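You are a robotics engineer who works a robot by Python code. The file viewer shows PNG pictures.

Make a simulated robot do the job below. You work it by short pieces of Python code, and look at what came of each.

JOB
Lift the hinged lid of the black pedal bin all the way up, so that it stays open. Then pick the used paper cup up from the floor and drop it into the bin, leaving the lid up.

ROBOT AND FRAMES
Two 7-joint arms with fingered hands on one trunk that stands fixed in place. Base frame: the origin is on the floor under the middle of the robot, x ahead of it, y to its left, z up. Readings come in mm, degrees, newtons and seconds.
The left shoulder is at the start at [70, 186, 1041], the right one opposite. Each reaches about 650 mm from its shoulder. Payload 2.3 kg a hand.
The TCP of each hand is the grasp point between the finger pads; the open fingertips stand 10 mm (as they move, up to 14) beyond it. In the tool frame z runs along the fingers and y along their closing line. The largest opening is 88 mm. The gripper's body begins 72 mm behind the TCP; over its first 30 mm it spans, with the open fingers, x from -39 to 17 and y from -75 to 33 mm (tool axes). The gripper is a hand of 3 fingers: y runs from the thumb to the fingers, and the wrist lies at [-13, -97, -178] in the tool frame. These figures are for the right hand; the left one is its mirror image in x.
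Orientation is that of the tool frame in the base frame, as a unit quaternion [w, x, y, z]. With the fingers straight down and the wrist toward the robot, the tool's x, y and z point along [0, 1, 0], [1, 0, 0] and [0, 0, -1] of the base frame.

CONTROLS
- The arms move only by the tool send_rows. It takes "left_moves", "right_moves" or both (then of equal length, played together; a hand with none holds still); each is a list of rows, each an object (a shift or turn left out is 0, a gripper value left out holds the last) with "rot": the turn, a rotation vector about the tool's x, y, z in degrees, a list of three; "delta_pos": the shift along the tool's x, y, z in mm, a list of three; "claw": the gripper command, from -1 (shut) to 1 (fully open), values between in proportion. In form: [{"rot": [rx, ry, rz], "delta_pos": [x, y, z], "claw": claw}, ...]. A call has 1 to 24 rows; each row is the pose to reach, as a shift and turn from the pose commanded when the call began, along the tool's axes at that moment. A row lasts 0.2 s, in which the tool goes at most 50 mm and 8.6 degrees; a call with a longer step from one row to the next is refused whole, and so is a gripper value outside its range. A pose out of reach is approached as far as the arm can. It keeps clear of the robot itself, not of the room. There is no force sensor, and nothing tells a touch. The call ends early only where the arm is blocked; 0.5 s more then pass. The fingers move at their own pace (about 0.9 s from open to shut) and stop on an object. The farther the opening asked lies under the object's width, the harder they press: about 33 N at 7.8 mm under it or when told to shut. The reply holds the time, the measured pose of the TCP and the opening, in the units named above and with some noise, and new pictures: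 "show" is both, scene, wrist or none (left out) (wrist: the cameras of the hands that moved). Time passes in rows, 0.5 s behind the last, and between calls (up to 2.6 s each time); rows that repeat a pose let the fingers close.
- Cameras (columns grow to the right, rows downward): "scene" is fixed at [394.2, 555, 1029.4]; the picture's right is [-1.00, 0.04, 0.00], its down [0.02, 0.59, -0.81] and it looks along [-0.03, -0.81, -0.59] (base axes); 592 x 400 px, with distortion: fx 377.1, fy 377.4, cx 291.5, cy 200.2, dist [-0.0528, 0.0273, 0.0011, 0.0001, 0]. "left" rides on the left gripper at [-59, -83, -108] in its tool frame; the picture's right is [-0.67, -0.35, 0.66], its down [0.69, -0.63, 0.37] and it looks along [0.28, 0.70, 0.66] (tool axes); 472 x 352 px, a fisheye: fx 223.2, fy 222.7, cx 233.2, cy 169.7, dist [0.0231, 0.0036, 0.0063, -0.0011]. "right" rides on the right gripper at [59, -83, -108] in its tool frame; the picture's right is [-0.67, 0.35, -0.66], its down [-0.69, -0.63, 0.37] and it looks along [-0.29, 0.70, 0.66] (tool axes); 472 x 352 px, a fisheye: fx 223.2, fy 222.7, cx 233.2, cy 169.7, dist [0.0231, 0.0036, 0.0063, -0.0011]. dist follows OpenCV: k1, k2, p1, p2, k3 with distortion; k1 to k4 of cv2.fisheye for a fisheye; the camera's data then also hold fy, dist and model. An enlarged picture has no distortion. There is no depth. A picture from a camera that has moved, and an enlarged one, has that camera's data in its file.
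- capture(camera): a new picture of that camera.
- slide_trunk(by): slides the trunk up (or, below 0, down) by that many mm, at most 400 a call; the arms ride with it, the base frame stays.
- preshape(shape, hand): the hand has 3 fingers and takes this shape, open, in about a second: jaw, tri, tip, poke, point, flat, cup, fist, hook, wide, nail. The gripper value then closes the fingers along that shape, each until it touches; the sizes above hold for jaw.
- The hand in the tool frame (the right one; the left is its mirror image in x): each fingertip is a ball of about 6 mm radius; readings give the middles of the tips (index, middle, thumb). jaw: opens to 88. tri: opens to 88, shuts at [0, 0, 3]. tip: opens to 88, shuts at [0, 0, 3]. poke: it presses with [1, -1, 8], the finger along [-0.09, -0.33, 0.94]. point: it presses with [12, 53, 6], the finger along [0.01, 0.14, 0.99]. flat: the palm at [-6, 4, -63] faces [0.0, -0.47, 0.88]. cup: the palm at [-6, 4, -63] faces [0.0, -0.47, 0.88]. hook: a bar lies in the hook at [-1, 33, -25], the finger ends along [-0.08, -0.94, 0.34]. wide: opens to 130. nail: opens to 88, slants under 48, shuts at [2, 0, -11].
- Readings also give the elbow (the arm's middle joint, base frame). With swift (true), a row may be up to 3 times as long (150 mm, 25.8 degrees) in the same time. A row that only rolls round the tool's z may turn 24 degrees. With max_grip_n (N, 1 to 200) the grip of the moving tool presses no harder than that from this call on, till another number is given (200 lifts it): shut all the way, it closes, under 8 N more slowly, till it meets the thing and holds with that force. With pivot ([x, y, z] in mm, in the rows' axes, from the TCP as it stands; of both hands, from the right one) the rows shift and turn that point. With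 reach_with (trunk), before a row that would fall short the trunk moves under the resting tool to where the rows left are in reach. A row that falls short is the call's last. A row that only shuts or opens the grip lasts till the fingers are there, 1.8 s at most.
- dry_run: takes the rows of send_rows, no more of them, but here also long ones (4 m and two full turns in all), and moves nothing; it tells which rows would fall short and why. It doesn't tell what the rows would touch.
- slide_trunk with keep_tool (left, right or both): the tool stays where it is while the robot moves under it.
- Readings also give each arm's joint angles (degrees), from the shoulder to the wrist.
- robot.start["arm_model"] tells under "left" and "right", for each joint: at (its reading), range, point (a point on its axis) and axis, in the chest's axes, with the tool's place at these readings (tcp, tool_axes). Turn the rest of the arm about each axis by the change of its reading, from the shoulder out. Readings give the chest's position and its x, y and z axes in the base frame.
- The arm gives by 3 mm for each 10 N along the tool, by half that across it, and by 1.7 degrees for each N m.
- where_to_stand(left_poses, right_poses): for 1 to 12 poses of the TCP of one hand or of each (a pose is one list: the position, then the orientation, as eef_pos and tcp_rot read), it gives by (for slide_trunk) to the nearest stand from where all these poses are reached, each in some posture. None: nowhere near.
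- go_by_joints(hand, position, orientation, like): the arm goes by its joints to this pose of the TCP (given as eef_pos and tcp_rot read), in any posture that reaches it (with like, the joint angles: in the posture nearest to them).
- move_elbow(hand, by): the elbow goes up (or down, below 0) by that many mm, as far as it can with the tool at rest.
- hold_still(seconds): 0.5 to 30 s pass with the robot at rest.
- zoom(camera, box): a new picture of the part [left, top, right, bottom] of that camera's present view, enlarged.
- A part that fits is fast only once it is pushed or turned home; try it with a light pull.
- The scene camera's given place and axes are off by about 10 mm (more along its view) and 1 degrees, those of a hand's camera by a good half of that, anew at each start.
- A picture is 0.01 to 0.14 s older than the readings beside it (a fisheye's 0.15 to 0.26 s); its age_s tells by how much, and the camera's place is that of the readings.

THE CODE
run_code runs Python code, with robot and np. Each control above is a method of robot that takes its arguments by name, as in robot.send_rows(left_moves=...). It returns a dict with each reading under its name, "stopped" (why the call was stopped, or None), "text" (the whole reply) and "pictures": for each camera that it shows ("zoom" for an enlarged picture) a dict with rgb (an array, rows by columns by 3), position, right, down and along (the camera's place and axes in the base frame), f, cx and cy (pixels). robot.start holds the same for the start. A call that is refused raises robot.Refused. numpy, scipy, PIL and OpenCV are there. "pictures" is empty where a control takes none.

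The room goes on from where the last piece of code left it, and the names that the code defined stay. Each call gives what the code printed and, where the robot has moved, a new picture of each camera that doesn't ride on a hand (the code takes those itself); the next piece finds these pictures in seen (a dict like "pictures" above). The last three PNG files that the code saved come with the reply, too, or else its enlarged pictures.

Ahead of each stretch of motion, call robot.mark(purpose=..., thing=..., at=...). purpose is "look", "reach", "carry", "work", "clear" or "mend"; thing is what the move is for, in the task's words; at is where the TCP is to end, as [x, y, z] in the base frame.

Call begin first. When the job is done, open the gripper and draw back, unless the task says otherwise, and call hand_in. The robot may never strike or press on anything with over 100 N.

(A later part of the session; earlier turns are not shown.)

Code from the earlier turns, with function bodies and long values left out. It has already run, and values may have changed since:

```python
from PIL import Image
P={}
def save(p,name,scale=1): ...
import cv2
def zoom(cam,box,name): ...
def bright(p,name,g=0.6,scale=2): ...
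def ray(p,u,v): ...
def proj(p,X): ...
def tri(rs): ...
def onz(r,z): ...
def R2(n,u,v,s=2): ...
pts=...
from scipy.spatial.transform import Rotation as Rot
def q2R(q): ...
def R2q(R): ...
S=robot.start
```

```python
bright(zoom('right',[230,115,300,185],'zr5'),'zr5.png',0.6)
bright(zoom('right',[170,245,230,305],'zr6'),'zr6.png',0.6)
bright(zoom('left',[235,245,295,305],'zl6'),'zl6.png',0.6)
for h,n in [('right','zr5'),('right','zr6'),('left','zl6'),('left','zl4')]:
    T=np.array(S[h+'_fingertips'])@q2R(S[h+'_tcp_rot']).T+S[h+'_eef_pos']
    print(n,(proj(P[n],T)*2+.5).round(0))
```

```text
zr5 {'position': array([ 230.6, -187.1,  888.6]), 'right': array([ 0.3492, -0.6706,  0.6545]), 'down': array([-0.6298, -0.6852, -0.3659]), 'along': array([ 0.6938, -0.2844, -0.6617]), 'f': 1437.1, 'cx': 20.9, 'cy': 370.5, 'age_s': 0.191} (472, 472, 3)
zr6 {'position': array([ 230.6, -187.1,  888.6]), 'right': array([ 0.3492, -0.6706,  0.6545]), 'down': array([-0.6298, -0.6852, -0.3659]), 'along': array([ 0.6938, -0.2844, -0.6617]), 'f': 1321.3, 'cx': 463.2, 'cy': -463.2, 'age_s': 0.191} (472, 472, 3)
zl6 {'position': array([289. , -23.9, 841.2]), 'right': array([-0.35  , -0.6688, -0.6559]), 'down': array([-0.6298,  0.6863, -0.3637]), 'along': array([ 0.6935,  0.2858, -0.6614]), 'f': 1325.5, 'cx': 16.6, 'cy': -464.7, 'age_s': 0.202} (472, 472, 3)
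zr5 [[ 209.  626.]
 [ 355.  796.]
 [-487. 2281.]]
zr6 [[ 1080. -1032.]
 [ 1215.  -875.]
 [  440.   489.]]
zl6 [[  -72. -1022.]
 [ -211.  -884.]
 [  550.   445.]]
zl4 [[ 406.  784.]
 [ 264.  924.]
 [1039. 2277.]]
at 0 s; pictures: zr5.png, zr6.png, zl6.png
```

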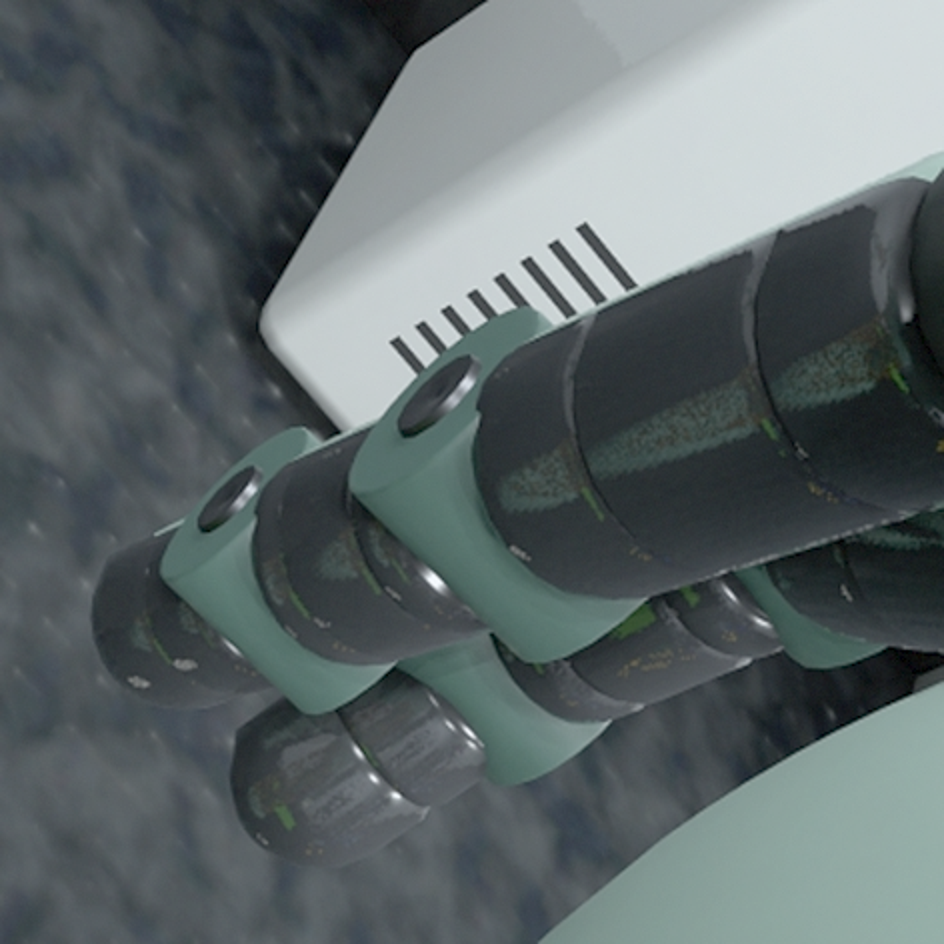

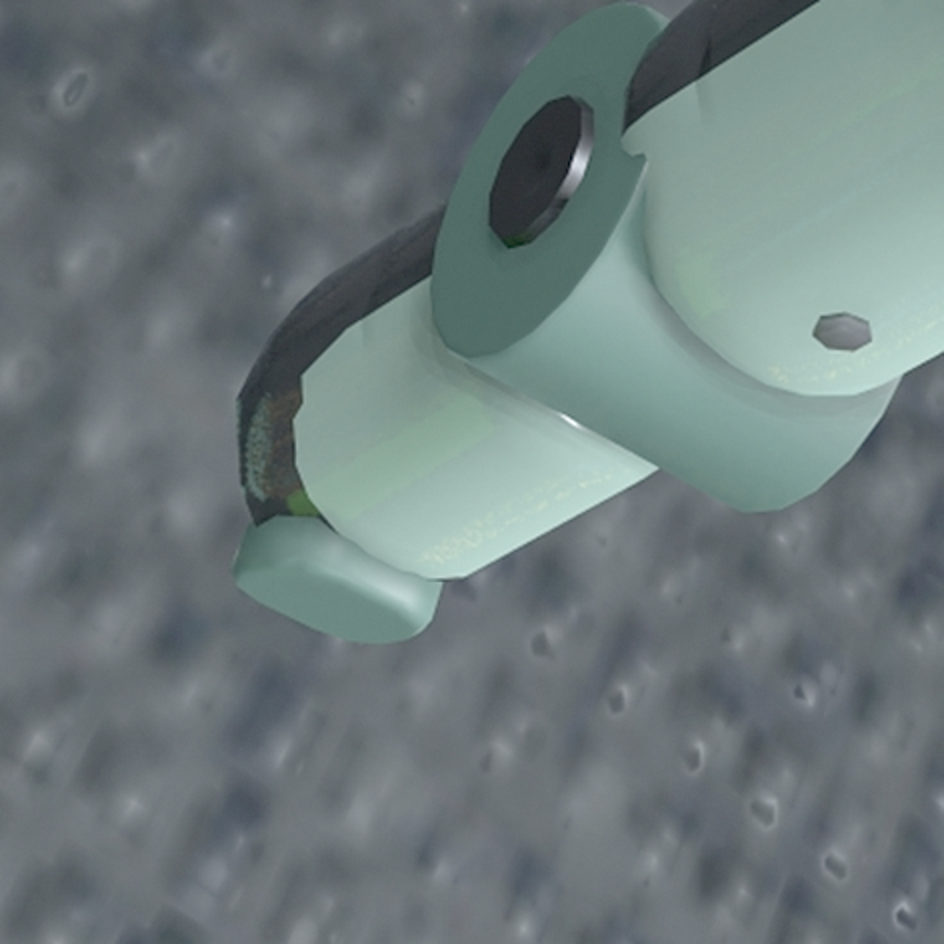

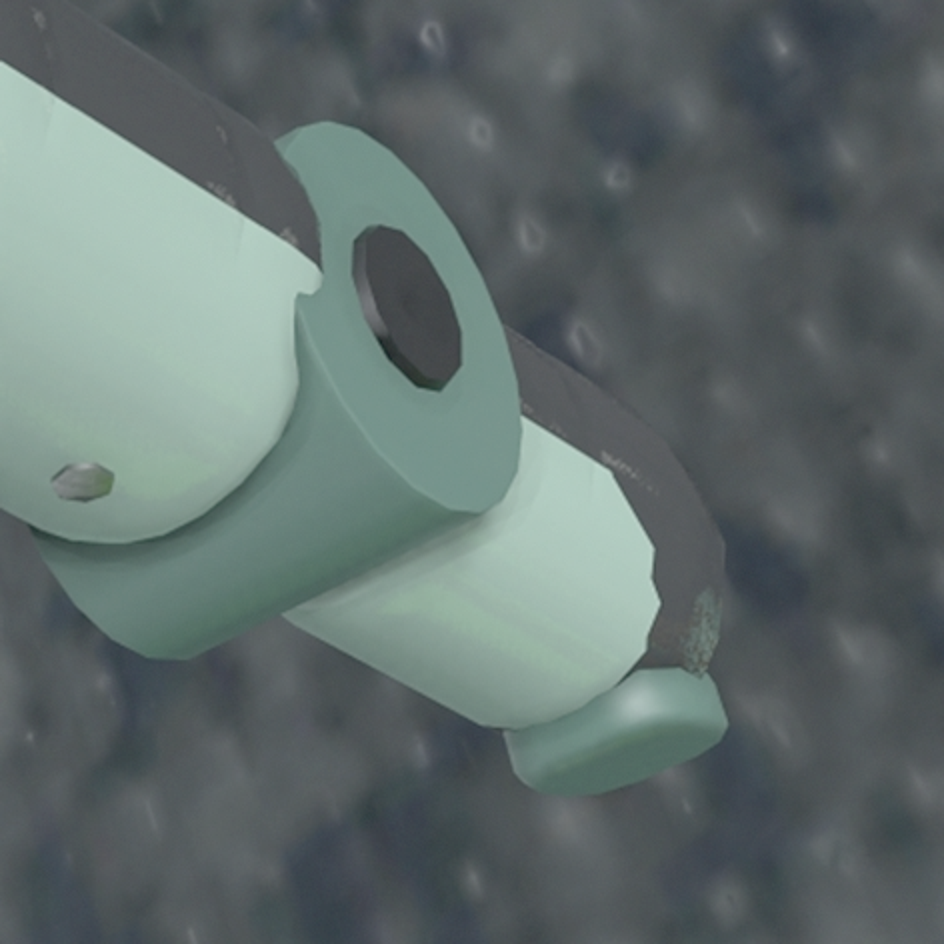

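```python
from scipy.optimize import least_squares
CAM={}  # picture name -> camera
for n in P:
    CAM[n]='scene' if n.startswith('zs') or n=='z0' else ('left' if n.startswith('zl') or n.startswith('left') else 'right')
def corr(p,c):
    B=np.stack([p['right'],p['down'],p['along']],1)
    B2=B@Rot.from_rotvec(np.radians(c[3:6])).as_matrix()
    q=dict(p); q['position']=np.array(p['position'])+B@c[:3]; q['right'],q['down'],q['along']=B2.T
    return q
def tipsW(S,h): return np.array(S[h+'_fingertips'])@q2R(S[h+'_tcp_rot']).T+S[h+'_eef_pos']
TL,TR=tipsW(S,'left'),tipsW(S,'right')
known=[('zs3',(262,638),TL[1],0.8),('zs3',(975,567),TL[2],0.8),('zs4',(340,662),TR[0],0.8),
 ('zl4',(385,792),TL[0],0.8),('zl6',(575,570),TL[2],1.0),('zr5',(180,622),TR[0],0.8),('zr5',(320,780),TR[1],0.8),('zr6',(385,425),TR[2],1.0)]
obs={k:[(n,uv,3.0) for n,uv in zip(['zs1','zl1','zr1'],v)] for k,v in pts.items()}
obs['g_tl']=[('zs5',(48,349),1.5),('zl3',(324,389),1.5),('zr5',(583,226),1.5)]
obs['g_bl']=[('zs5',(146,506),1.5),('zl3',(404,569),1.5),('zr5',(394,340),1.5)]
obs['g_tr']=[('zs5',(236,165),1.5),('zl3',(607,50),1.5)]
obs['g_br']=[('zs5',(313,314),1.5),('zl3',(670,266),1.5)]
obs['d1']=[('zl4',(472,577),1.5),('zr4',(384,497),1.5)]
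obs['d2']=[('zl4',(490,606),1.5),('zr4',(356,507),1.5)]
obs['d3']=[('zl4',(572,516),1.5),('zr4',(442,600),1.5)]
obs['d4']=[('zl4',(555,491),1.5),('zr4',(467,590),1.5)]
obs['d5']=[('zl4',(449,325),1.5),('zr4',(630,526),1.5)]
obs['d6']=[('zl4',(503,275),1.5),('zr4',(673,584),1.5)]
circ={ # name: list of (pic,uv)
'lid':[('zs1',u) for u in [(233,400),(240,460),(280,535),(600,662),(700,635),(800,575),(880,495),(922,410),(930,350),(915,275)]]+
      [('zl1',u) for u in [(100,410),(170,590),(260,657),(420,694),(550,668),(660,595),(715,505),(727,420)]]+
      [('zr1',u) for u in [(238,410),(250,485),(320,570),(420,630),(560,662),(820,570),(851,480)]],
'base':[('zl1',u) for u in [(430,712),(540,736),(620,722),(700,665),(731,590)]]+[('zr1',u) for u in [(297,670),(330,735),(400,780),(500,800),(600,783),(680,735)]],
'cup':[('zs2',u) for u in [(358,240),(400,152),(555,102),(700,145),(761,240),(725,320),(560,381),(400,326)]]+[('zr2',u) for u in [(585,225),(690,275),(725,385),(690,520),(600,611),(495,647),(400,610),(354,480),(385,365),(470,265)]],
'cupb':[('zs2',u) for u in [(440,632),(500,675),(560,683),(630,667),(678,622)]]+[('zr2',u) for u in [(284,440),(295,388),(292,485)]]}
names=list(obs)
def RC(n,uv,C,s=2): return ray(corr(P[n],C[CAM[n]]),(uv[0]+.5)/s-.5,(uv[1]+.5)/s-.5)
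def unpack(x):
    C={'scene':x[0:6],'left':x[6:12],'right':x[12:18]}
    g=x[18:30]; X={k:x[30+3*i:33+3*i] for i,k in enumerate(names)}
    return C,g,X
def res(x):
    C,g,X=unpack(x); r=[]
    r+=list(C['scene']/[7,7,12,.7,.7,.7])+list(C['left']/[4,4,6,.4,.4,.4])+list(C['right']/[4,4,6,.4,.4,.4])
    PC={n:corr(P[n],C[CAM[n]]) for n in P}
    def RR(n,uv): return ray(PC[n],(uv[0]+.5)/2-.5,(uv[1]+.5)/2-.5)
    for n,uv,W,s in known:
        o,d=RR(n,uv); r+=list(np.cross(W-o,d)/s)
    for k in names:
        for n,uv,s in obs[k]:
            r+=list((proj(PC[n],X[k])[0]*2+.5-uv)/s)
    bx,by,Rl,zl,Rb,ux,uy,Ru,Hu,Rub=g[:10]
    for k,(cx,cy,R_,z_,s) in {'lid':(bx,by,Rl,zl,1.2),'base':(bx,by,Rb,1,1.2),'cup':(ux,uy,Ru,Hu,.5),'cupb':(ux,uy,Rub,0,.7)}.items():
        for n,uv in circ[k]:
            o,d=RR(n,uv); W=o+d*(z_-o[2])/d[2]; r.append((np.hypot(W[0]-cx,W[1]-cy)-R_)/s)
    eq=lambda a,b,i,s=.5: r.append((X[a][i]-X[b][i])/s)
    eq('tab root +x','tab root -x',2);eq('tab out +x','tab out -x',2);eq('tab out +x','tab root -x',2,2);eq('hinge +x','hinge -x',2)
    eq('g_tl','g_tr',2);eq('g_bl','g_br',2)
    for i in (0,1): eq('g_tl','g_bl',i);eq('g_tr','g_br',i)
    for k in ['d2','d3','d4','d5','d6']: eq('d1',k,2,.7)
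    r.append((X['d1'][2]-25)/10)
    r+=list(g[10:])
    return np.array(r)
C0={k:np.zeros(6) for k in ['scene','left','right']}
x0=np.r_[np.zeros(18),[460,-30,120,370,115,320,-360,40,100,28,0,0],np.concatenate([tri([RC(n,uv,C0) for n,uv,s in obs[k]])[0] for k in names])]
sol=least_squares(res,x0,loss='soft_l1',f_scale=2)
C,g,X=unpack(sol.x); sd=np.sqrt(np.diag(np.linalg.inv(sol.jac.T@sol.jac)))
np.set_printoptions(suppress=True,precision=2,linewidth=160)
print(sol.cost,len(sol.fun)); print(C); print(g); print(sd[18:30])
for i,k in enumerate(names): print(k,X[k],sd[30+3*i:33+3*i])
print(sol.fun.round(1))
```

```text
26.454047754641127 202
{'scene': array([-13.93,  -4.54,   7.89,  -0.18,  -0.21,   0.64]), 'left': array([ 0.74, -0.85,  7.17, -0.03, -0.13, -0.21]), 'right': array([ 2.06, -0.02, -2.03, -0.34, -0.03, -0.56])}
[ 473.57  -31.83  125.31  353.64  126.59  326.19 -463.33   45.57  111.15   30.92    0.     -0.  ]
[1.15 1.11 0.39 1.45 0.81 1.96 1.48 0.15 0.93 0.63 1.   1.  ]
tab root +x [547.77  69.11 354.84] [1.39 1.34 1.4 ]
tab root -x [475.25  93.52 354.89] [1.27 1.26 1.38]
tab out +x [551.44  94.21 354.39] [1.37 1.34 1.39]
tab out -x [488.12 115.66 354.36] [1.29 1.29 1.4 ]
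hinge +x [ 464.5  -158.43  359.77] [1.35 1.34 1.57]
hinge -x [ 401.28 -136.47  359.8 ] [1.23 1.26 1.57]
g_tl [1487.02 -605.84  202.54] [4.17 3.73 3.51]
g_bl [1486.9  -605.85   74.63] [4.18 3.76 3.88]
g_tr [1486.39 -816.29  202.48] [4.52 4.38 3.54]
g_br [1486.43 -816.28   74.67] [4.52 4.4  3.9 ]
d1 [1325.69  274.19   19.78] [6.87 3.63 5.67]
d2 [1300.57  274.04   19.81] [6.75 3.6  5.71]
d3 [1301.55  213.72   19.78] [6.72 3.36 5.7 ]
d4 [1324.28  213.65   19.76] [6.88 3.4  5.7 ]
d5 [1486.22  211.13   19.77] [8.02 3.75 5.71]
d6 [1479.95  171.23   19.72] [7.96 3.61 5.71]
[-2.  -0.6  0.7 -0.3 -0.3  0.9  0.2 -0.2  1.2 -0.1 -0.3 -0.5  0.5 -0.  -0.3 -0.8 -0.1 -1.4 -0.4  0.4 -0.8 -0.4 -0.3  0.7  0.8 -0.  -0.   0.6 -0.6  0.4 -0.1
  0.4  0.2 -0.4  0.4 -0.6  0.1 -0.   0.1  0.4 -0.3  0.3  0.6  0.1 -0.3 -0.6  0.3 -0.4 -0.1  0.3  0.1 -0.2 -0.1  0.4  0.1 -0.  -0.3  0.3  0.3  0.1 -0.2 -0.2
 -0.2  0.1 -0.2  0.1  0.2 -0.3 -0.7 -0.3 -0.3  0.7  0.2 -0.1 -0.7  0.2  0.3  1.   0.6 -0.  -0.4 -0.2 -0.3  0.1 -0.5  0.4 -0.  -0.1  0.3  0.2 -0.1 -0.4 -0.1
  0.1  0.2  0.1  0.  -0.  -0.1  0.4  0.3  0.2 -0.6 -0.2 -0.3  0.6 -0.2 -0.2 -0.2  0.2  0.1 -0.2 -0.2 -0.1  0.3  0.2  0.2 -0.4  0.6 -0.2 -0.1 -0.7 -0.4 -0.4
 -1.2  2.3  1.  -1.3 -1.2 -0.3  0.3  0.9  0.2 -0.3  0.   0.1 -0.4 -0.3 -0.2 -0.   0.   1.   0.2  0.1 -0.2  0.4  0.2  0.2 -0.  -0.6 -0.9  0.1  0.5  0.5 -0.5
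 -0.2 -0.   1.  -0.7  1.1  1.8  0.1  0.2 -0.1  2.3  1.  -0.5 -0.8 -1.   0.7 -1.3 -0.4 -0.2 -0.5 -0.4 -0.3 -0.5  0.3 -0.1  0.3  0.4 -0.1 -0.1 -0.3 -0.1  0.1
 -0.2 -0.1  0.1 -0.1  0.2 -0.1  0.  -0.  -0.   0.   0.   0.   0.1 -0.5  0.  -0. ]
at 0 s; pictures: none, as the robot has not moved
```

```python
AM=robot.start['arm_model']
def fk(h,q,full=False):
    m=AM[h]; R=np.eye(3); t=np.zeros(3); ps=[]
    for i in range(7):
        p=np.array(m['point'][i]); ax=np.array(m['axis'][i]); ax=ax/np.linalg.norm(ax)
        ps.append(R@p+t)
        Ri=Rot.from_rotvec(ax*np.radians(q[i]-m['at'][i])).as_matrix()
        t=R@(p-Ri@p)+t; R=R@Ri
    pos=R@np.array(m['tcp'])+t; Rt=R@np.array(m['tool_axes']).T
    return (pos,Rt,ps) if full else (pos,Rt)
def ik(h,pos,Rt,zc,q0,w=0.02):
    m=AM[h]; lo,hi=np.array(m['range']).T; c=np.array([4.8,-1.7,zc])
    def f(q):
        p,R=fk(h,q); return np.r_[p+c-pos,np.degrees(Rot.from_matrix(R@Rt.T).as_rotvec())*3,w*(q-q0)]
    s=least_squares(f,np.clip(q0,lo+1,hi-1),bounds=(lo,hi))
    ps=fk(h,s.x,True)[2]
    return s.x,np.linalg.norm(s.fun[:6]),ps[3]+c,ps[5]+c
BC=np.array([473.6,-31.8,0]); U=np.array([0.324,0.946,0]);U/=np.linalg.norm(U); N=np.array([0,0,1.]); A=np.cross(U,N)
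H=BC-122.6*U+355*N
def lidpt(th,s,r,h):
    return H+Rot.from_rotvec(A*np.radians(th)).apply(s*A+r*U+h*N)
R0=np.array([[0,1,0],[1,0,0],[0,0,-1.]]).T
def ori(yaw,up,roll=0):  # start orientation, pitched up, rolled about heading, yawed
    return (Rot.from_euler('z',yaw,degrees=True)*Rot.from_euler('x',roll,degrees=True)*Rot.from_euler('y',-up,degrees=True)).as_matrix()@R0
tip=np.array([-10,88,-17.])
for zc in [700,660,620]:
  for yaw in [-50,-60]:
    q=np.array(AM['left']['at']); print('zc',zc,'yaw',yaw)
    for th in [0,25,50,75,100,110]:
        Rt=ori(yaw,28); p=lidpt(th,-10,256,-10)-Rt@tip
        q,e,el,wr=ik('left',p,Rt,zc,q); print(' ',th,q.round(0),round(e,1),el.round(0),wr.round(0))
```

```text
zc 700 yaw -50
  0 [ 56.   8. -32.  27. -48.  68.  41.] 0.2 [248. 229. 560.] [371. 295. 400.]
  25 [ 90.  -7. -34.  82. -49.  84.  30.] 0.0 [299. 170. 681.] [365. 277. 509.]
  50 [114. -23. -28. 109. -48.  84.  31.] 0.0 [275. 107. 768.] [344. 216. 600.]
  75 [140. -23.   2. 122. -42.  63.  24.] 0.0 [224.  96. 845.] [313. 125. 655.]
  100 [143. -23.  32. 118. -14.  45.   2.] 0.0 [208.  86. 854.] [277.  20. 664.]
  110 [136. -23.  41. 111.   2.  43. -17.] 0.0 [224.  83. 835.] [263. -21. 654.]
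zc 700 yaw -60
  0 [ 52.  11. -42.  12. -47.  67.  49.] 18.7 [236. 246. 552.] [389. 302. 415.]
  25 [ 61.  17. -47.   2. -52.  78.  68.] 28.4 [250. 267. 582.] [436. 316. 492.]
  50 [ 74.  10. -51.   2. -57.  85.  84.] 72.8 [279. 244. 624.] [485. 269. 575.]
  75 [ 84.  -5. -56.   2. -62.  83. 102.] 103.4 [297. 185. 664.] [507. 154. 652.]
  100 [  89.  -23.   36.    2. -164.   69.  121.] 109.8 [275.  84. 678.] [474.  10. 688.]
  110 [ 101.    8.   68.  107. -164.  -33.   94.] 0.1 [297. 196. 734.] [300.  -0. 654.]
zc 660 yaw -50
  0 [ 74.   5. -24.  55. -55.  74.  31.] 0.1 [282. 217. 576.] [371. 295. 400.]
  25 [102.  -4. -27.  90. -58.  80.  27.] 0.0 [298. 181. 687.] [365. 277. 509.]
  50 [126. -18. -22. 113. -56.  78.  32.] 0.0 [261. 125. 773.] [344. 216. 600.]
  75 [150. -23.   3. 123. -47.  59.  33.] 0.0 [196.  96. 830.] [313. 125. 655.]
  100 [155. -23.  32. 118. -20.  39.  15.] 0.0 [175.  86. 838.] [277.  20. 664.]
  110 [148. -23.  42. 113.  -0.  35.  -7.] 0.0 [192.  83. 825.] [263. -21. 654.]
zc 660 yaw -60
  0 [ 57.  12. -45.  13. -48.  73.  54.] 1.9 [246. 251. 527.] [406. 314. 402.]
  25 [ 89.  -9. -48.  73. -52.  94.  42.] 0.0 [299. 167. 642.] [401. 297. 509.]
  50 [114. -23. -39.  99. -58.  92.  42.] 0.0 [274. 110. 733.] [381. 237. 600.]
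  75 [142. -23.  -7. 113. -62.  67.  40.] 0.0 [217.  99. 814.] [349. 145. 655.]
  100 [150. -23.  22. 112. -46.  44.  31.] 0.0 [190.  89. 830.] [314.  41. 664.]
  110 [146. -23.  33. 108. -33.  36.  17.] 0.0 [200.  86. 821.] [299.  -0. 654.]
zc 620 yaw -50
  0 [ 85.   5. -23.  69. -59.  75.  27.] 0.0 [295. 215. 581.] [371. 295. 400.]
  25 [112.  -3. -26.  97. -63.  78.  29.] 0.0 [290. 184. 685.] [365. 277. 509.]
  50 [135. -17. -21. 115. -62.  74.  37.] 0.0 [240. 129. 763.] [344. 216. 600.]
  75 [158. -23.   2. 122. -55.  56.  44.] 0.0 [168.  96. 807.] [313. 125. 655.]
  100 [165. -23.  31. 117. -31.  33.  31.] 0.0 [142.  86. 814.] [277.  20. 664.]
  110 [160. -23.  42. 112.  -9.  27.   9.] 0.0 [157.  83. 806.] [263. -21. 654.]
zc 620 yaw -60
  0 [ 76.   6. -35.  46. -60.  81.  42.] 0.1 [285. 222. 546.] [408. 316. 400.]
  25 [102.  -6. -39.  80. -64.  90.  39.] 0.0 [298. 176. 650.] [401. 297. 509.]
  50 [123. -22. -37. 101. -64.  90.  46.] 0.0 [261. 112. 724.] [381. 237. 600.]
  75 [150. -23.  -7. 112. -68.  66.  49.] 0.0 [194. 100. 793.] [349. 145. 655.]
  100 [159. -23.  22. 111. -55.  42.  45.] 0.0 [163.  89. 806.] [314.  41. 664.]
  110 [156. -23.  32. 108. -43.  32.  34.] 0.0 [171.  86. 800.] [299.  -0. 654.]
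at 0 s; pictures: none, as the robot has not moved
```

```python
robot.mark(purpose='reach',thing='lid of the black pedal bin',at=[440,140,345])
S=robot.preshape(shape='flat',hand='left'); print(S['text'])
bright(zoom('scene',[215,70,375,185],'zs7'),'zs7.png',0.7)
r=robot.capture(camera='left'); bright(r['pictures']['left'],'l.png',0.7)
```

```text
time: 0.9
left_eef_pos: [372.9, 34.0, 731.1]
left_tcp_rot: [-0.002, 0.707, 0.708, 0.0]
left_gripper_width: 0.0
left_shape: flat
left_fingertips: [[-9.1, 79.2, -18.6], [8.8, 84.3, -12.1], [-41.9, 41.6, -36.9]]
left_joint angles: [109.1, -6.6, 32.4, 114.2, 41.9, 54.0, -32.9]
left_elbow: [290.3, 146.2, 1097.8]
right_eef_pos: [313.2, -245.3, 782.0]
right_tcp_rot: [-0.001, 0.707, 0.707, 0.0]
right_gripper_width: 87.8
right_shape: jaw
right_fingertips: [[5.6, 48.9, 1.8], [-9.9, 49.7, 3.3], [0.4, -50.6, 0.8]]
right_joint angles: [132.9, 19.1, -18.0, 144.3, -20.9, 50.6, -7.1]
right_elbow: [243.3, -268.3, 1173.6]
trunk travel left (down, up): [-599.0, 241.0]
chest position: [4.7, -1.7, 1041.9]
chest axes: [[1.0, -0.0001, -0.0045], [0.0001, 1.0, 0.0017], [0.0045, -0.0017, 1.0]]
zs7 {'position': array([ 394.2,  555. , 1029.4]), 'right': array([-1.  ,  0.04,  0.  ]), 'down': array([ 0.02,  0.59, -0.81]), 'along': array([-0.03, -0.81, -0.59]), 'f': 1295.0, 'cx': 283.8, 'cy': 450.9, 'age_s': 0.035} (399, 592, 3)
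at 1 s; pictures: scene, zs7.png, l.png
```

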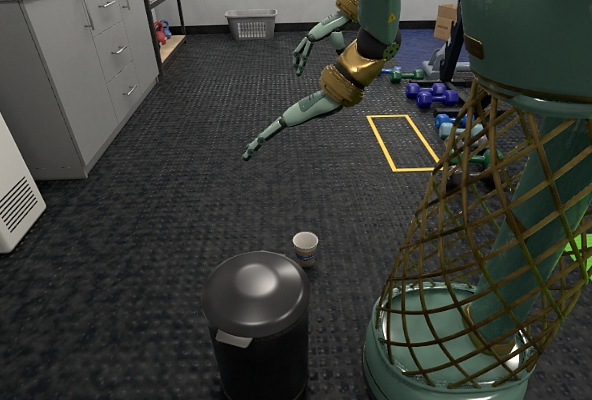

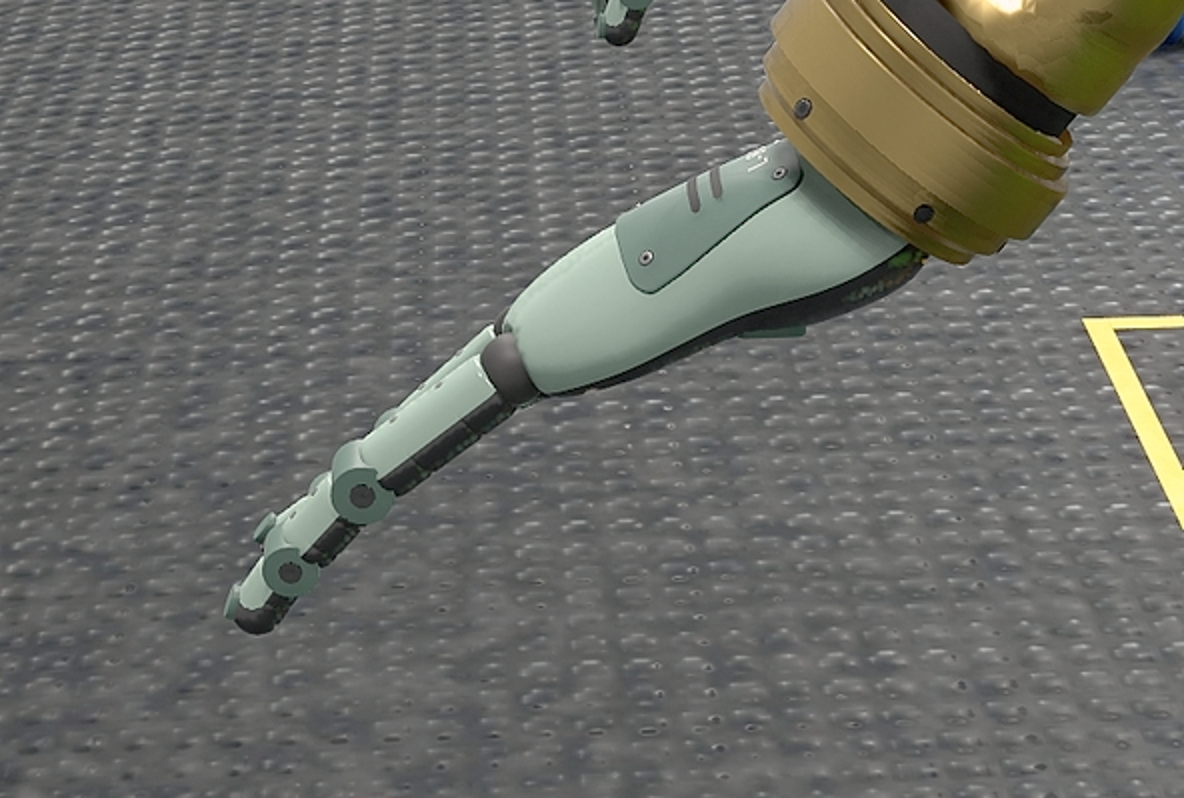

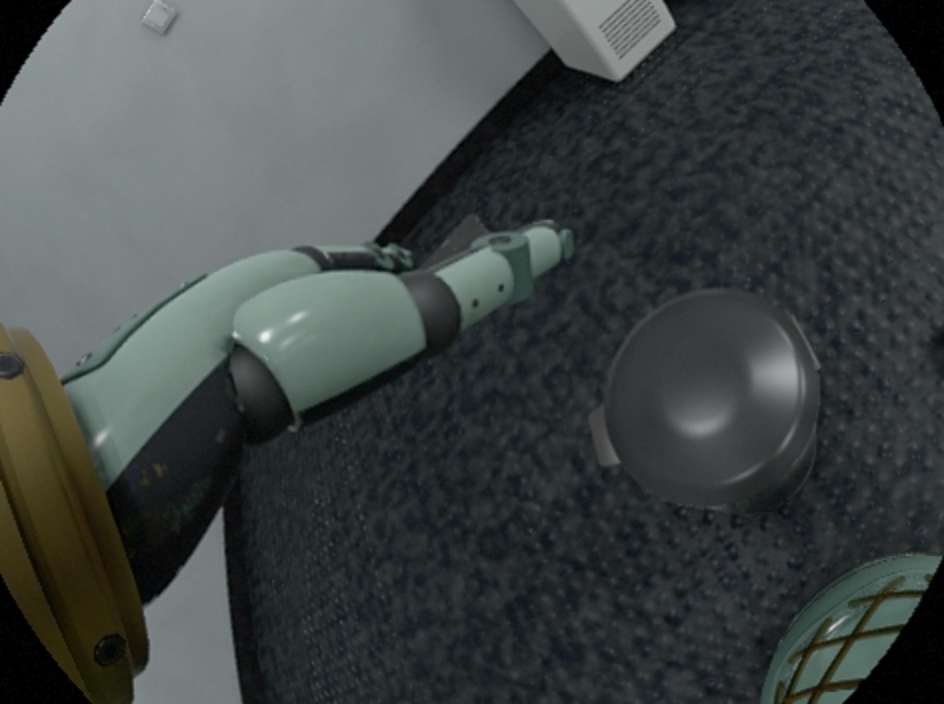

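```python
from scipy.spatial.transform import Slerp
def pose(S,h): return np.array(S[h+'_eef_pos'],float),q2R(S[h+'_tcp_rot'])
def rows_from(base,poses,claws=None):
    p0,R_0=base; out=[]
    for i,(p,R) in enumerate(poses):
        r={'delta_pos':[float(v) for v in R_0.T@(p-p0)],'rot':[float(v) for v in np.degrees(Rot.from_matrix(R_0.T@R).as_rotvec())]}
        if claws is not None and claws[i] is not None: r['claw']=float(claws[i])
        out.append(r)
    return out
def ease(n,k=0.25):
    t=(np.arange(n)+.5)/n; v=np.minimum(1,np.minimum(t,1-t)/k); return np.cumsum(v)/v.sum()
def line(a,b,n,k=0.25):
    sl=Slerp([0,1],Rot.from_matrix([a[1],b[1]]))
    return [(a[0]+(b[0]-a[0])*t,sl(min(t,1)).as_matrix()) for t in ease(n,k)]
def steps(base,ps):
    ps=[base]+ps
    return max(np.linalg.norm(b[0]-a[0]) for a,b in zip(ps,ps[1:])),max(np.degrees(Rot.from_matrix(a[1].T@b[1]).magnitude()) for a,b in zip(ps,ps[1:]))
tipI=np.array([-9.1,79.2,-18.6])
RL=ori(-50,45); dL=np.array([np.cos(np.radians(-50)),np.sin(np.radians(-50)),0])
under=lidpt(0,-6,122.6+135,-20)
pre=under-55*dL
DZ=480
pre_tcp=pre-RL@tipI; print(under,pre,pre_tcp)
ps=line(pose(S,'left'),(pre_tcp+[0,0,DZ],RL),11); print(steps(pose(S,'left'),ps))
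rowsL=rows_from(pose(S,'left'),ps)
print(robot.dry_run(left_moves=rowsL)['text'])
arc=[(lidpt(th,-6,256,-11)-RL@tipI,RL) for th in range(0,111,10)]
print(robot.dry_run(left_moves=rows_from(pose(S,'left'),[(p+[0,0,DZ],R) for p,R in [(pre_tcp,RL),(under-RL@tipI,RL)]+arc]))['text'])
print(robot.where_to_stand(left_poses=[list(map(float,p))+R2q(R) for p,R in arc],right_poses=[[326,-463,95]+R2q(ori(-25,0))])['text'])
q=np.array(AM['left']['at'])
for p,R in [(pre_tcp,RL)]+arc:
    q,e,el,wr=ik('left',p,R,1042-DZ,q); print(q.round(0),round(e,1),el.round(0),wr.round(0))
print(ik('right',np.array([326,-463,95]),ori(-25,0),1042-DZ,np.array([60,30,-10,60,0,30,0.])))
```

```text
[511.67  97.86 335.  ] [476.31 139.99 335.  ] [455.74 178.67 265.84]
(np.float64(20.230117680709743), np.float64(8.037541046404046))
every row is in reach
left fingertips at the last pose, as now bent (base frame): [[475.0, 140.0, 815.0], [494.0, 145.0, 815.0], [425.0, 149.0, 802.0]]
every row is in reach
left fingertips at the last pose, as now bent (base frame): [[401.0, -218.0, 1080.0], [420.0, -213.0, 1080.0], [350.0, -209.0, 1067.0]]
by: -500.0
[ 80.  11. -24.  68. -55.  97.  24.] 0.0 [286. 240. 505.] [341. 336. 323.]
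[ 83.   5. -21.  65. -51.  88.  27.] 0.0 [293. 216. 512.] [376. 292. 332.]
[ 94.   3. -23.  78. -53.  91.  27.] 0.0 [299. 207. 557.] [375. 290. 377.]
[104.  -0. -24.  89. -54.  92.  27.] 0.0 [297. 194. 599.] [372. 281. 420.]
[114.  -5. -24.  99. -54.  91.  28.] 0.0 [287. 177. 638.] [366. 265. 462.]
[124. -10. -23. 107. -53.  90.  31.] 0.0 [270. 156. 672.] [358. 242. 499.]
[133. -15. -19. 113. -51.  87.  33.] 0.0 [246. 132. 700.] [349. 214. 532.]
[143. -21. -14. 118. -47.  82.  37.] 0.0 [218. 108. 720.] [337. 180. 559.]
[152. -23.  -3. 121. -44.  74.  37.] 0.0 [189.  98. 738.] [324. 142. 580.]
[159. -23.   9. 121. -38.  65.  35.] 0.0 [166.  94. 749.] [311. 102. 593.]
[162. -23.  20. 120. -30.  56.  30.] 0.0 [153.  90. 753.] [296.  60. 599.]
[162. -23.  31. 116. -18.  49.  20.] 0.0 [153.  86. 752.] [282.  18. 597.]
[156. -23.  42. 111.  -5.  45.   3.] 0.0 [168.  83. 742.] [268. -23. 587.]
(array([ 61.38,  40.09,  -2.65,  53.11, -43.53,  33.5 ,  42.92]), np.float64(0.042833922780154514), array([ 212.7 , -334.23,  459.55]), array([ 232.79, -433.54,  272.84]))
at 1 s; pictures: scene
```

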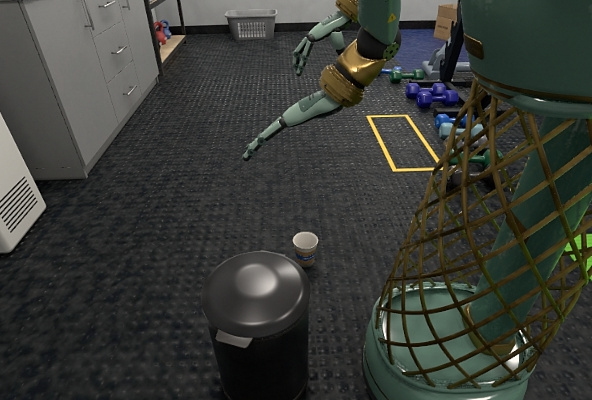

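```python
DZ=500
t=robot.dry_run(left_moves=rows_from(pose(S,'left'),[(p+[0,0,DZ],R) for p,R in [(pre_tcp,RL),(under-RL@tipI,RL)]+arc]))['text']; print(t)
assert 'every row' in t
robot.mark(purpose='reach',thing='lid of the black pedal bin',at=[float(v) for v in pre_tcp.round()])
ps=line(pose(S,'left'),(pre_tcp+[0,0,DZ],RL),11)
S=robot.send_rows(left_moves=rows_from(pose(S,'left'),ps)); print(S['text'])
assert S['stopped'] is None
S=robot.slide_trunk(by=-400); print(S['text'])
print(tipsW(S,'left'))
def cap(cam,name):
    p=robot.capture(camera=cam)['pictures'][cam]; P[name]=p; CAM[name]=cam; return p
def zm(cam,box,name):
    p=robot.zoom(camera=cam,box=box)['pictures']['zoom']; P[name]=p; CAM[name]=cam; return p
def overlay(name,W,g=0.6,scale=2,out=None):
    p=P[name]; a=((p['rgb']/255.)**g*255).astype(np.uint8)
    a=cv2.resize(a,None,fx=scale,fy=scale,interpolation=cv2.INTER_CUBIC)
    if W is not None:
      for u,v in proj(corr(p,C[CAM[name]]),W):
        if abs(u)<5000 and abs(v)<5000: cv2.circle(a,(int(round((u+.5)*scale-.5)),int(round((v+.5)*scale-.5))),2,(255,0,0),-1)
    Image.fromarray(a).save(out or name+'.png')
def ring(c,R,z,n=24): return np.array([[c[0]+R*np.cos(t),c[1]+R*np.sin(t),z] for t in np.linspace(0,2*np.pi,n,endpoint=False)])
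model=np.vstack([ring(BC,125.3,353.6)]+[X[k] for k in pts])
cap('left','l1'); overlay('l1',np.vstack([model,tipsW(S,'left')]))
cap('right','r1'); overlay('r1',np.vstack([model,ring([326.2,-463.3],45.6,111,12)]))
```

```text
every row is in reach
left fingertips at the last pose, as now bent (base frame): [[401.0, -218.0, 1100.0], [420.0, -213.0, 1100.0], [350.0, -209.0, 1087.0]]
time: 3.9
left_eef_pos: [453.8, 178.9, 765.7]
left_tcp_rot: [0.359, 0.869, 0.315, 0.131]
left_gripper_width: 0.0
left_shape: flat
left_fingertips: [[-10.1, 78.2, -16.6], [8.8, 89.1, -16.0], [-34.6, 46.8, -39.7]]
left_joint angles: [90.7, 35.5, 8.1, 76.4, -89.6, 73.1, 13.8]
left_elbow: [257.5, 313.7, 1024.0]
right_eef_pos: [313.4, -244.6, 780.8]
right_tcp_rot: [-0.001, 0.707, 0.707, 0.0]
right_gripper_width: 87.8
right_shape: jaw
right_fingertips: [[5.6, 48.9, 1.8], [-9.9, 49.7, 3.3], [0.4, -50.6, 0.8]]
right_joint angles: [132.9, 19.3, -18.1, 144.2, -21.1, 50.6, -7.1]
right_elbow: [243.3, -268.3, 1173.6]
left joints allow a turn about the tool's z of: [240.0, -360.0]
trunk travel left (down, up): [-599.0, 241.0]
chest position: [4.2, -0.7, 1041.8]
chest axes: [[1.0, 0.0, -0.0045], [0.0, 1.0, -0.0003], [0.0045, 0.0003, 1.0]]
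time: 9.4
left_eef_pos: [453.6, 177.9, 367.2]
left_tcp_rot: [0.359, 0.869, 0.315, 0.131]
left_gripper_width: 0.0
left_shape: flat
left_fingertips: [[-10.1, 78.2, -16.6], [8.8, 89.1, -16.0], [-34.6, 46.8, -39.7]]
left_joint angles: [90.5, 35.5, 8.4, 76.0, -89.7, 72.9, 14.0]
left_elbow: [258.5, 314.1, 622.9]
right_eef_pos: [312.6, -244.9, 382.9]
right_tcp_rot: [-0.001, 0.707, 0.707, 0.0]
right_gripper_width: 87.9
right_shape: jaw
right_fingertips: [[5.6, 48.9, 1.8], [-9.9, 49.7, 3.3], [0.4, -50.6, 0.8]]
right_joint angles: [132.6, 19.5, -17.9, 143.8, -21.1, 50.4, -7.3]
right_elbow: [243.3, -268.1, 772.9]
trunk travel left (down, up): [-199.0, 641.0]
chest position: [2.9, 0.2, 642.6]
chest axes: [[1.0, 0.0, -0.0045], [0.0, 1.0, -0.0003], [0.0045, 0.0003, 1.0]]
[[473.76 137.87 434.16]
 [493.48 143.73 441.46]
 [430.25 151.74 428.31]]
at 9 s; pictures: scene, l1.png, r1.png
```

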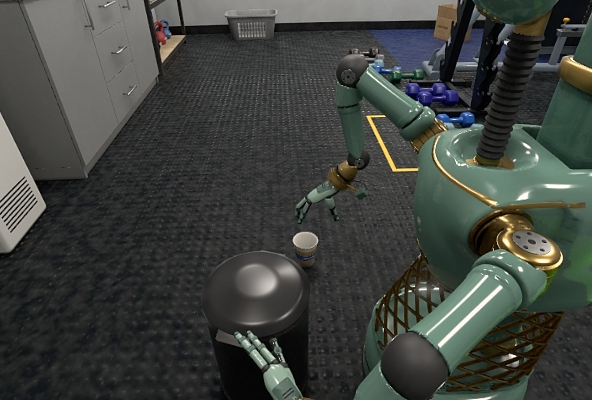

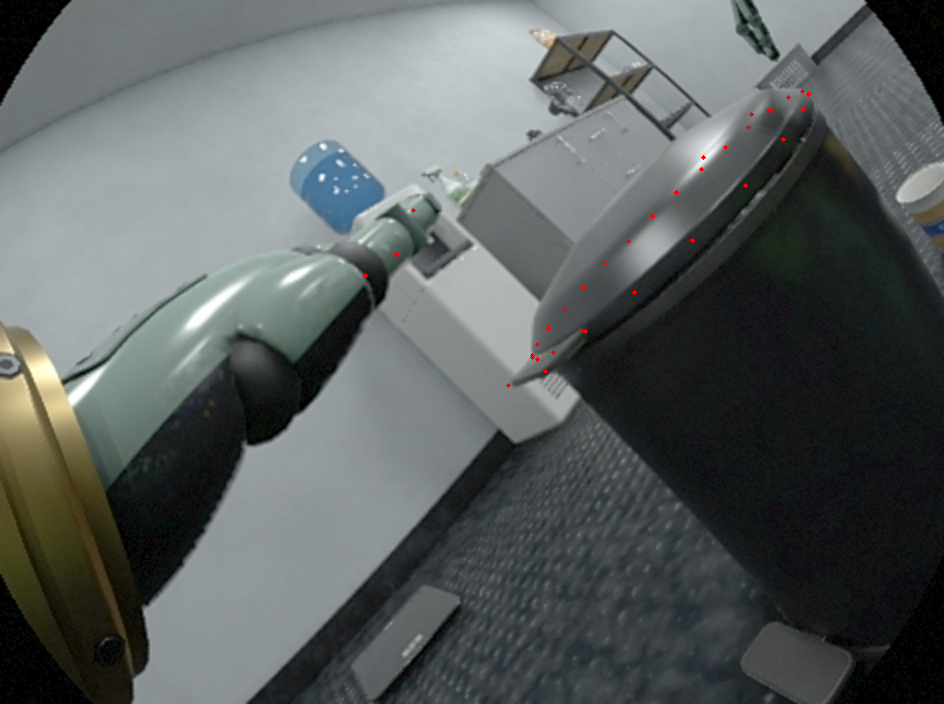

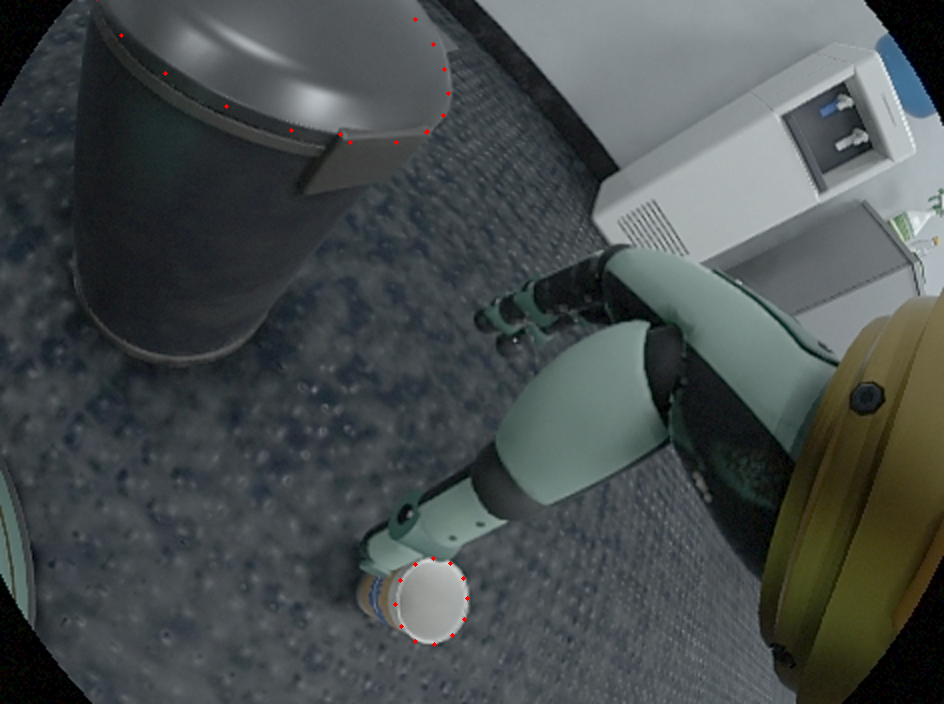

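```python
S=robot.slide_trunk(by=-100); print(S['text'])
def lidco(W,th=0):
    v=Rot.from_rotvec(-A*np.radians(th)).apply(np.atleast_2d(W)-H); return np.stack([v@A,v@U,v@N],1)
print(tipsW(S,'left'),lidco(tipsW(S,'left')))
print(lidco(np.array([X[k] for k in pts])))
p=cap('left','l2'); overlay('l2',np.vstack([model,tipsW(S,'left')]))
u,v=proj(corr(p,C['left']),X['tab out -x'])[0]
zm('left',[int(u-45),int(v-40),int(u+45),int(v+50)],'zl8'); overlay('zl8',np.vstack([model,tipsW(S,'left')]))
zm('scene',[195,310,315,399],'zs8'); overlay('zs8',np.vstack([model,tipsW(S,'left')]))
```

```text
time: 11.2
left_eef_pos: [453.3, 178.5, 266.6]
left_tcp_rot: [0.359, 0.869, 0.315, 0.131]
left_gripper_width: 0.0
left_shape: flat
left_fingertips: [[-10.1, 78.2, -16.6], [8.8, 89.1, -16.0], [-34.6, 46.8, -39.7]]
left_joint angles: [90.2, 35.8, 8.9, 75.7, -90.0, 72.7, 14.0]
left_elbow: [257.1, 317.1, 522.7]
right_eef_pos: [312.8, -244.5, 282.1]
right_tcp_rot: [-0.001, 0.707, 0.707, 0.0]
right_gripper_width: 87.9
right_shape: jaw
right_fingertips: [[5.6, 48.9, 1.8], [-9.9, 49.7, 3.3], [0.4, -50.6, 0.8]]
right_joint angles: [132.1, 19.1, -17.8, 143.6, -21.1, 50.7, -6.8]
right_elbow: [241.3, -267.3, 668.8]
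trunk travel left (down, up): [-99.0, 741.0]
chest position: [1.6, 0.5, 543.6]
chest axes: [[1.0, 0.0, -0.0044], [0.0, 1.0, -0.0003], [0.0044, 0.0003, 1.0]]
[[473.46 138.47 333.56]
 [493.18 144.33 340.86]
 [429.95 152.34 327.71]] [[ -55.3   283.64  -21.44]
 [ -38.55  295.57  -14.14]
 [-100.96  282.66  -27.29]]
[[ 37.47 242.09  -0.16]
 [-39.05 241.69  -0.11]
 [ 32.81 267.03  -0.61]
 [-34.04 266.81  -0.64]
 [ 32.42  -0.14   4.77]
 [-34.51   0.14   4.8 ]]
at 11 s; pictures: scene, l2.png, zl8.png, zs8.png
```

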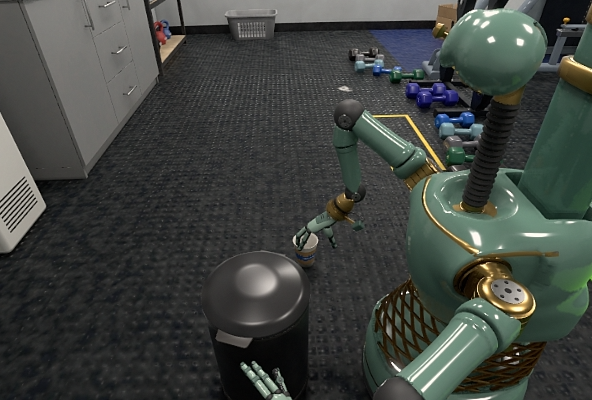

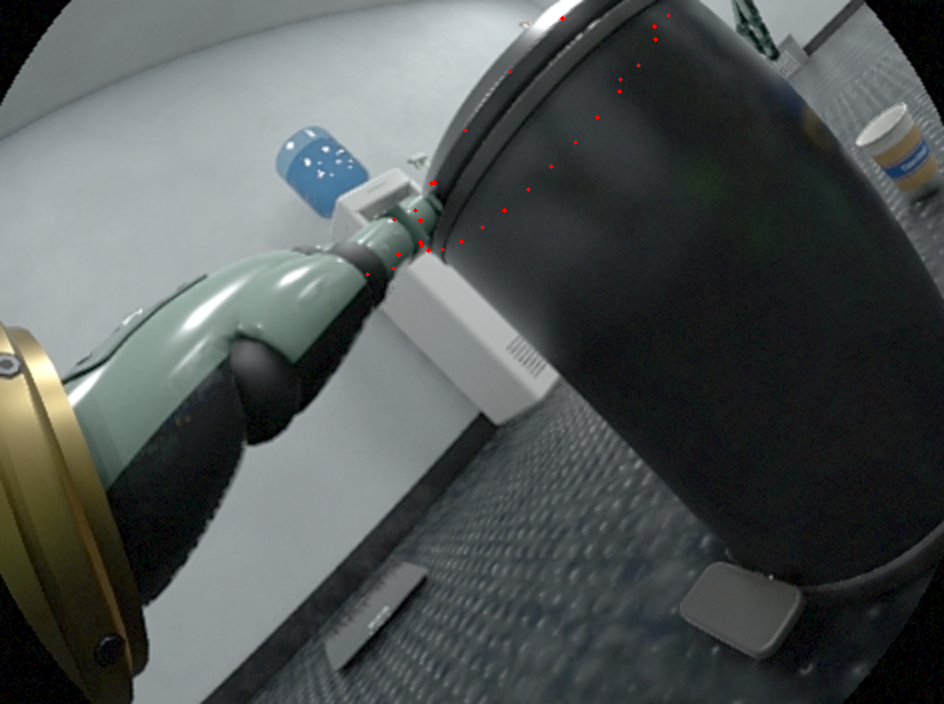

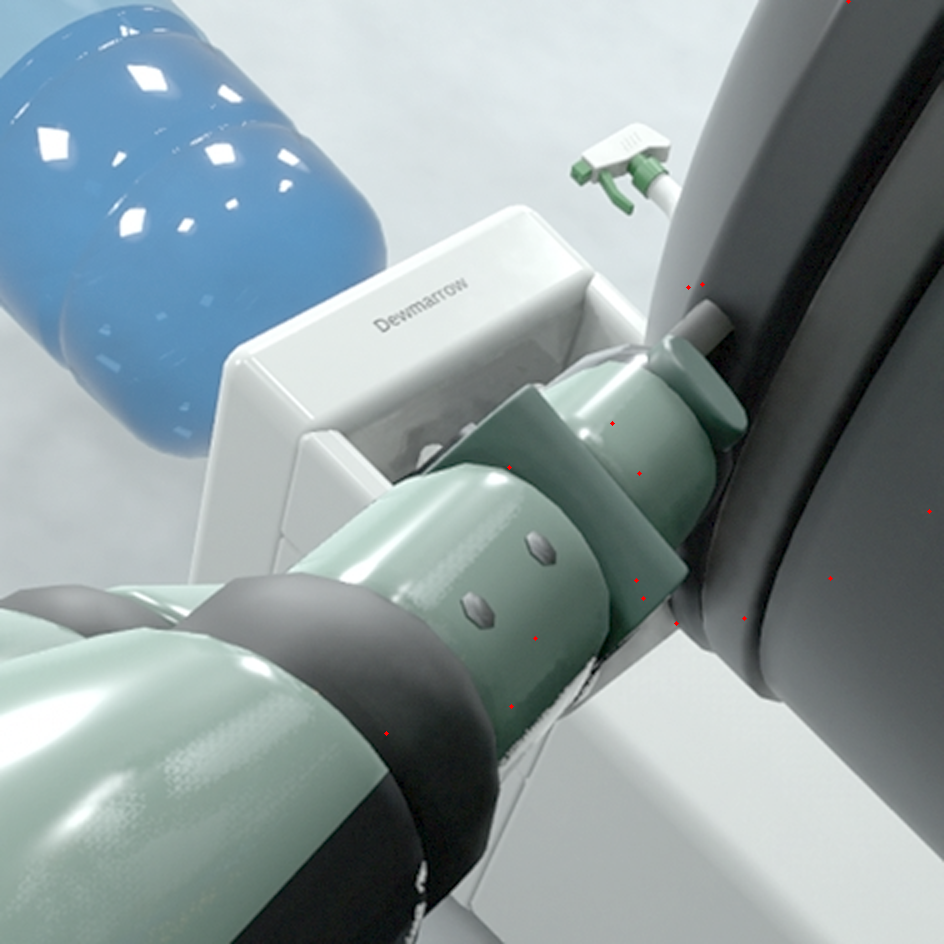

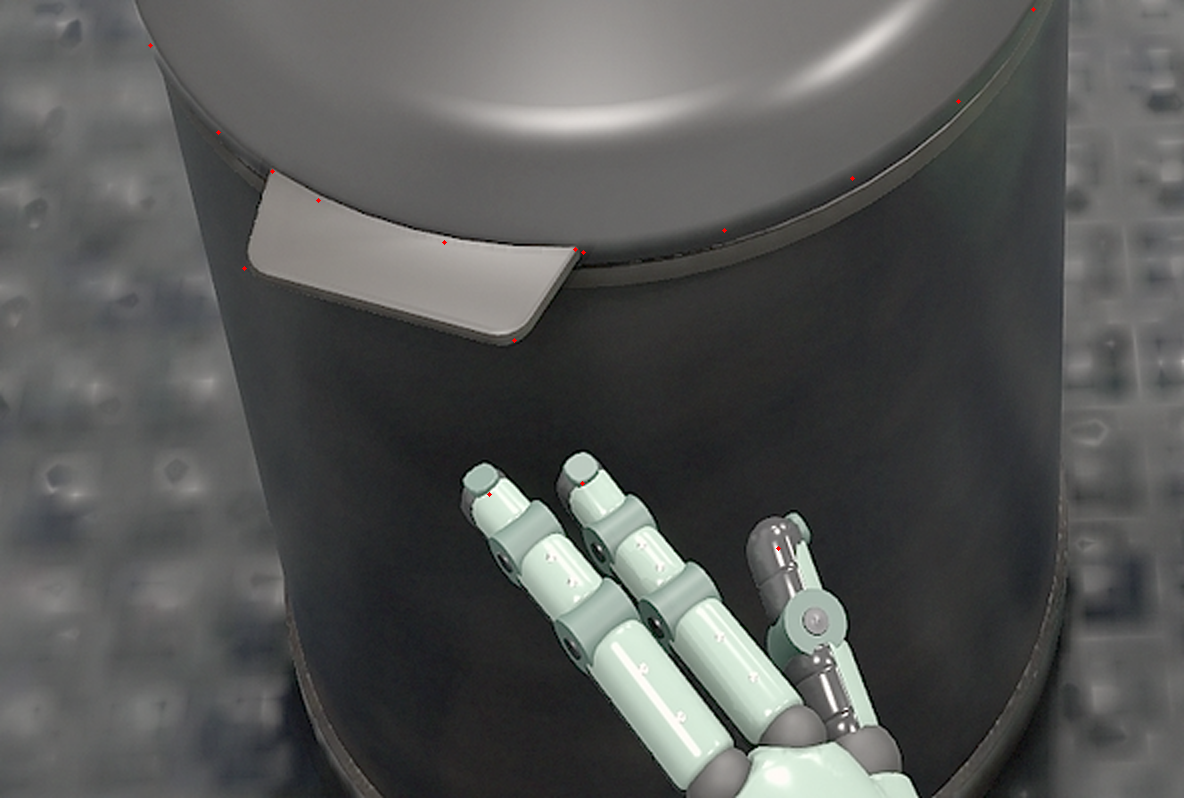

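```python
tipI=np.array(S['left_fingertips'][0])
def LP(th,s,r,h,R=RL): return (lidpt(th,s,r,h)-R@tipI,R)
appr=[LP(0,-51,281,-26),LP(0,-41,275,-30),LP(0,-28,267,-31),LP(0,-16,260,-30),LP(0,-10,256.5,-27)]
lift=[LP(0,-10,256,-21),LP(0.5,-10,256,-16)]+[LP(th,-10,256-4*min(1,th/45),-15) for th in [3,7,12,17,22,27,32,37,42,47,51,54,55]]
b=pose(S,'left'); print(steps(b,appr+lift))
t=robot.dry_run(left_moves=rows_from(b,appr+lift))['text']; print(t); assert 'every row' in t
robot.mark(purpose='work',thing='lid of the black pedal bin',at=[float(v) for v in lift[-1][0].round()])
S=robot.send_rows(left_moves=rows_from(b,appr+lift)); print(S['text'])
print(lidco(tipsW(S,'left'),55))
def lidmodel(th):
    return np.array([lidpt(th,125.3*np.cos(t),122.6+125.3*np.sin(t),-2) for t in np.linspace(0,2*np.pi,24,endpoint=False)]+[lidpt(th,*lidco(X[k])[0]) for k in pts])
W=np.vstack([lidmodel(55),ring(BC,124,340,12),tipsW(S,'left')])
zm('scene',[180,160,340,350],'zs9'); overlay('zs9',W)
cap('left','l3'); overlay('l3',W)
cap('right','r3'); overlay('r3',np.vstack([W,ring(BC,126.6,1,16)]))
```

```text
(np.float64(22.276241519080656), np.float64(0.1622456404771374))
every row is in reach
left fingertips at the last pose, as now bent (base frame): [[475.0, 6.0, 553.0], [495.0, 11.0, 560.0], [432.0, 19.0, 547.0]]
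time: 16.3
left_eef_pos: [455.5, 46.7, 485.1]
left_tcp_rot: [0.363, 0.867, 0.317, 0.13]
left_gripper_width: 80.7
left_shape: flat
left_fingertips: [[-10.8, 80.5, -21.3], [8.8, 90.8, -17.7], [-34.6, 46.8, -39.7]]
left_joint angles: [144.2, 24.5, 13.1, 117.3, -66.3, 45.0, 12.2]
left_elbow: [211.9, 276.3, 698.2]
right_eef_pos: [312.6, -245.4, 281.9]
right_tcp_rot: [-0.001, 0.707, 0.707, 0.0]
right_gripper_width: 87.9
right_shape: jaw
right_fingertips: [[5.6, 48.9, 1.8], [-9.9, 49.7, 3.3], [0.4, -50.6, 0.8]]
right_joint angles: [133.4, 18.9, -18.2, 144.1, -21.3, 49.9, -6.6]
right_elbow: [240.4, -265.9, 672.2]
left joints allow a turn about the tool's z of: [180.0, -100.0]
trunk travel left (down, up): [-99.0, 741.0]
chest position: [3.5, -0.6, 539.5]
chest axes: [[1.0, 0.0, -0.0043], [0.0, 1.0, 0.0003], [0.0043, -0.0003, 1.0]]
[[-12.45 257.94 -15.54]
 [  6.07 268.54 -22.47]
 [-56.26 248.14 -20.59]]
at 16 s; pictures: scene, zs9.png, l3.png, r3.png
```

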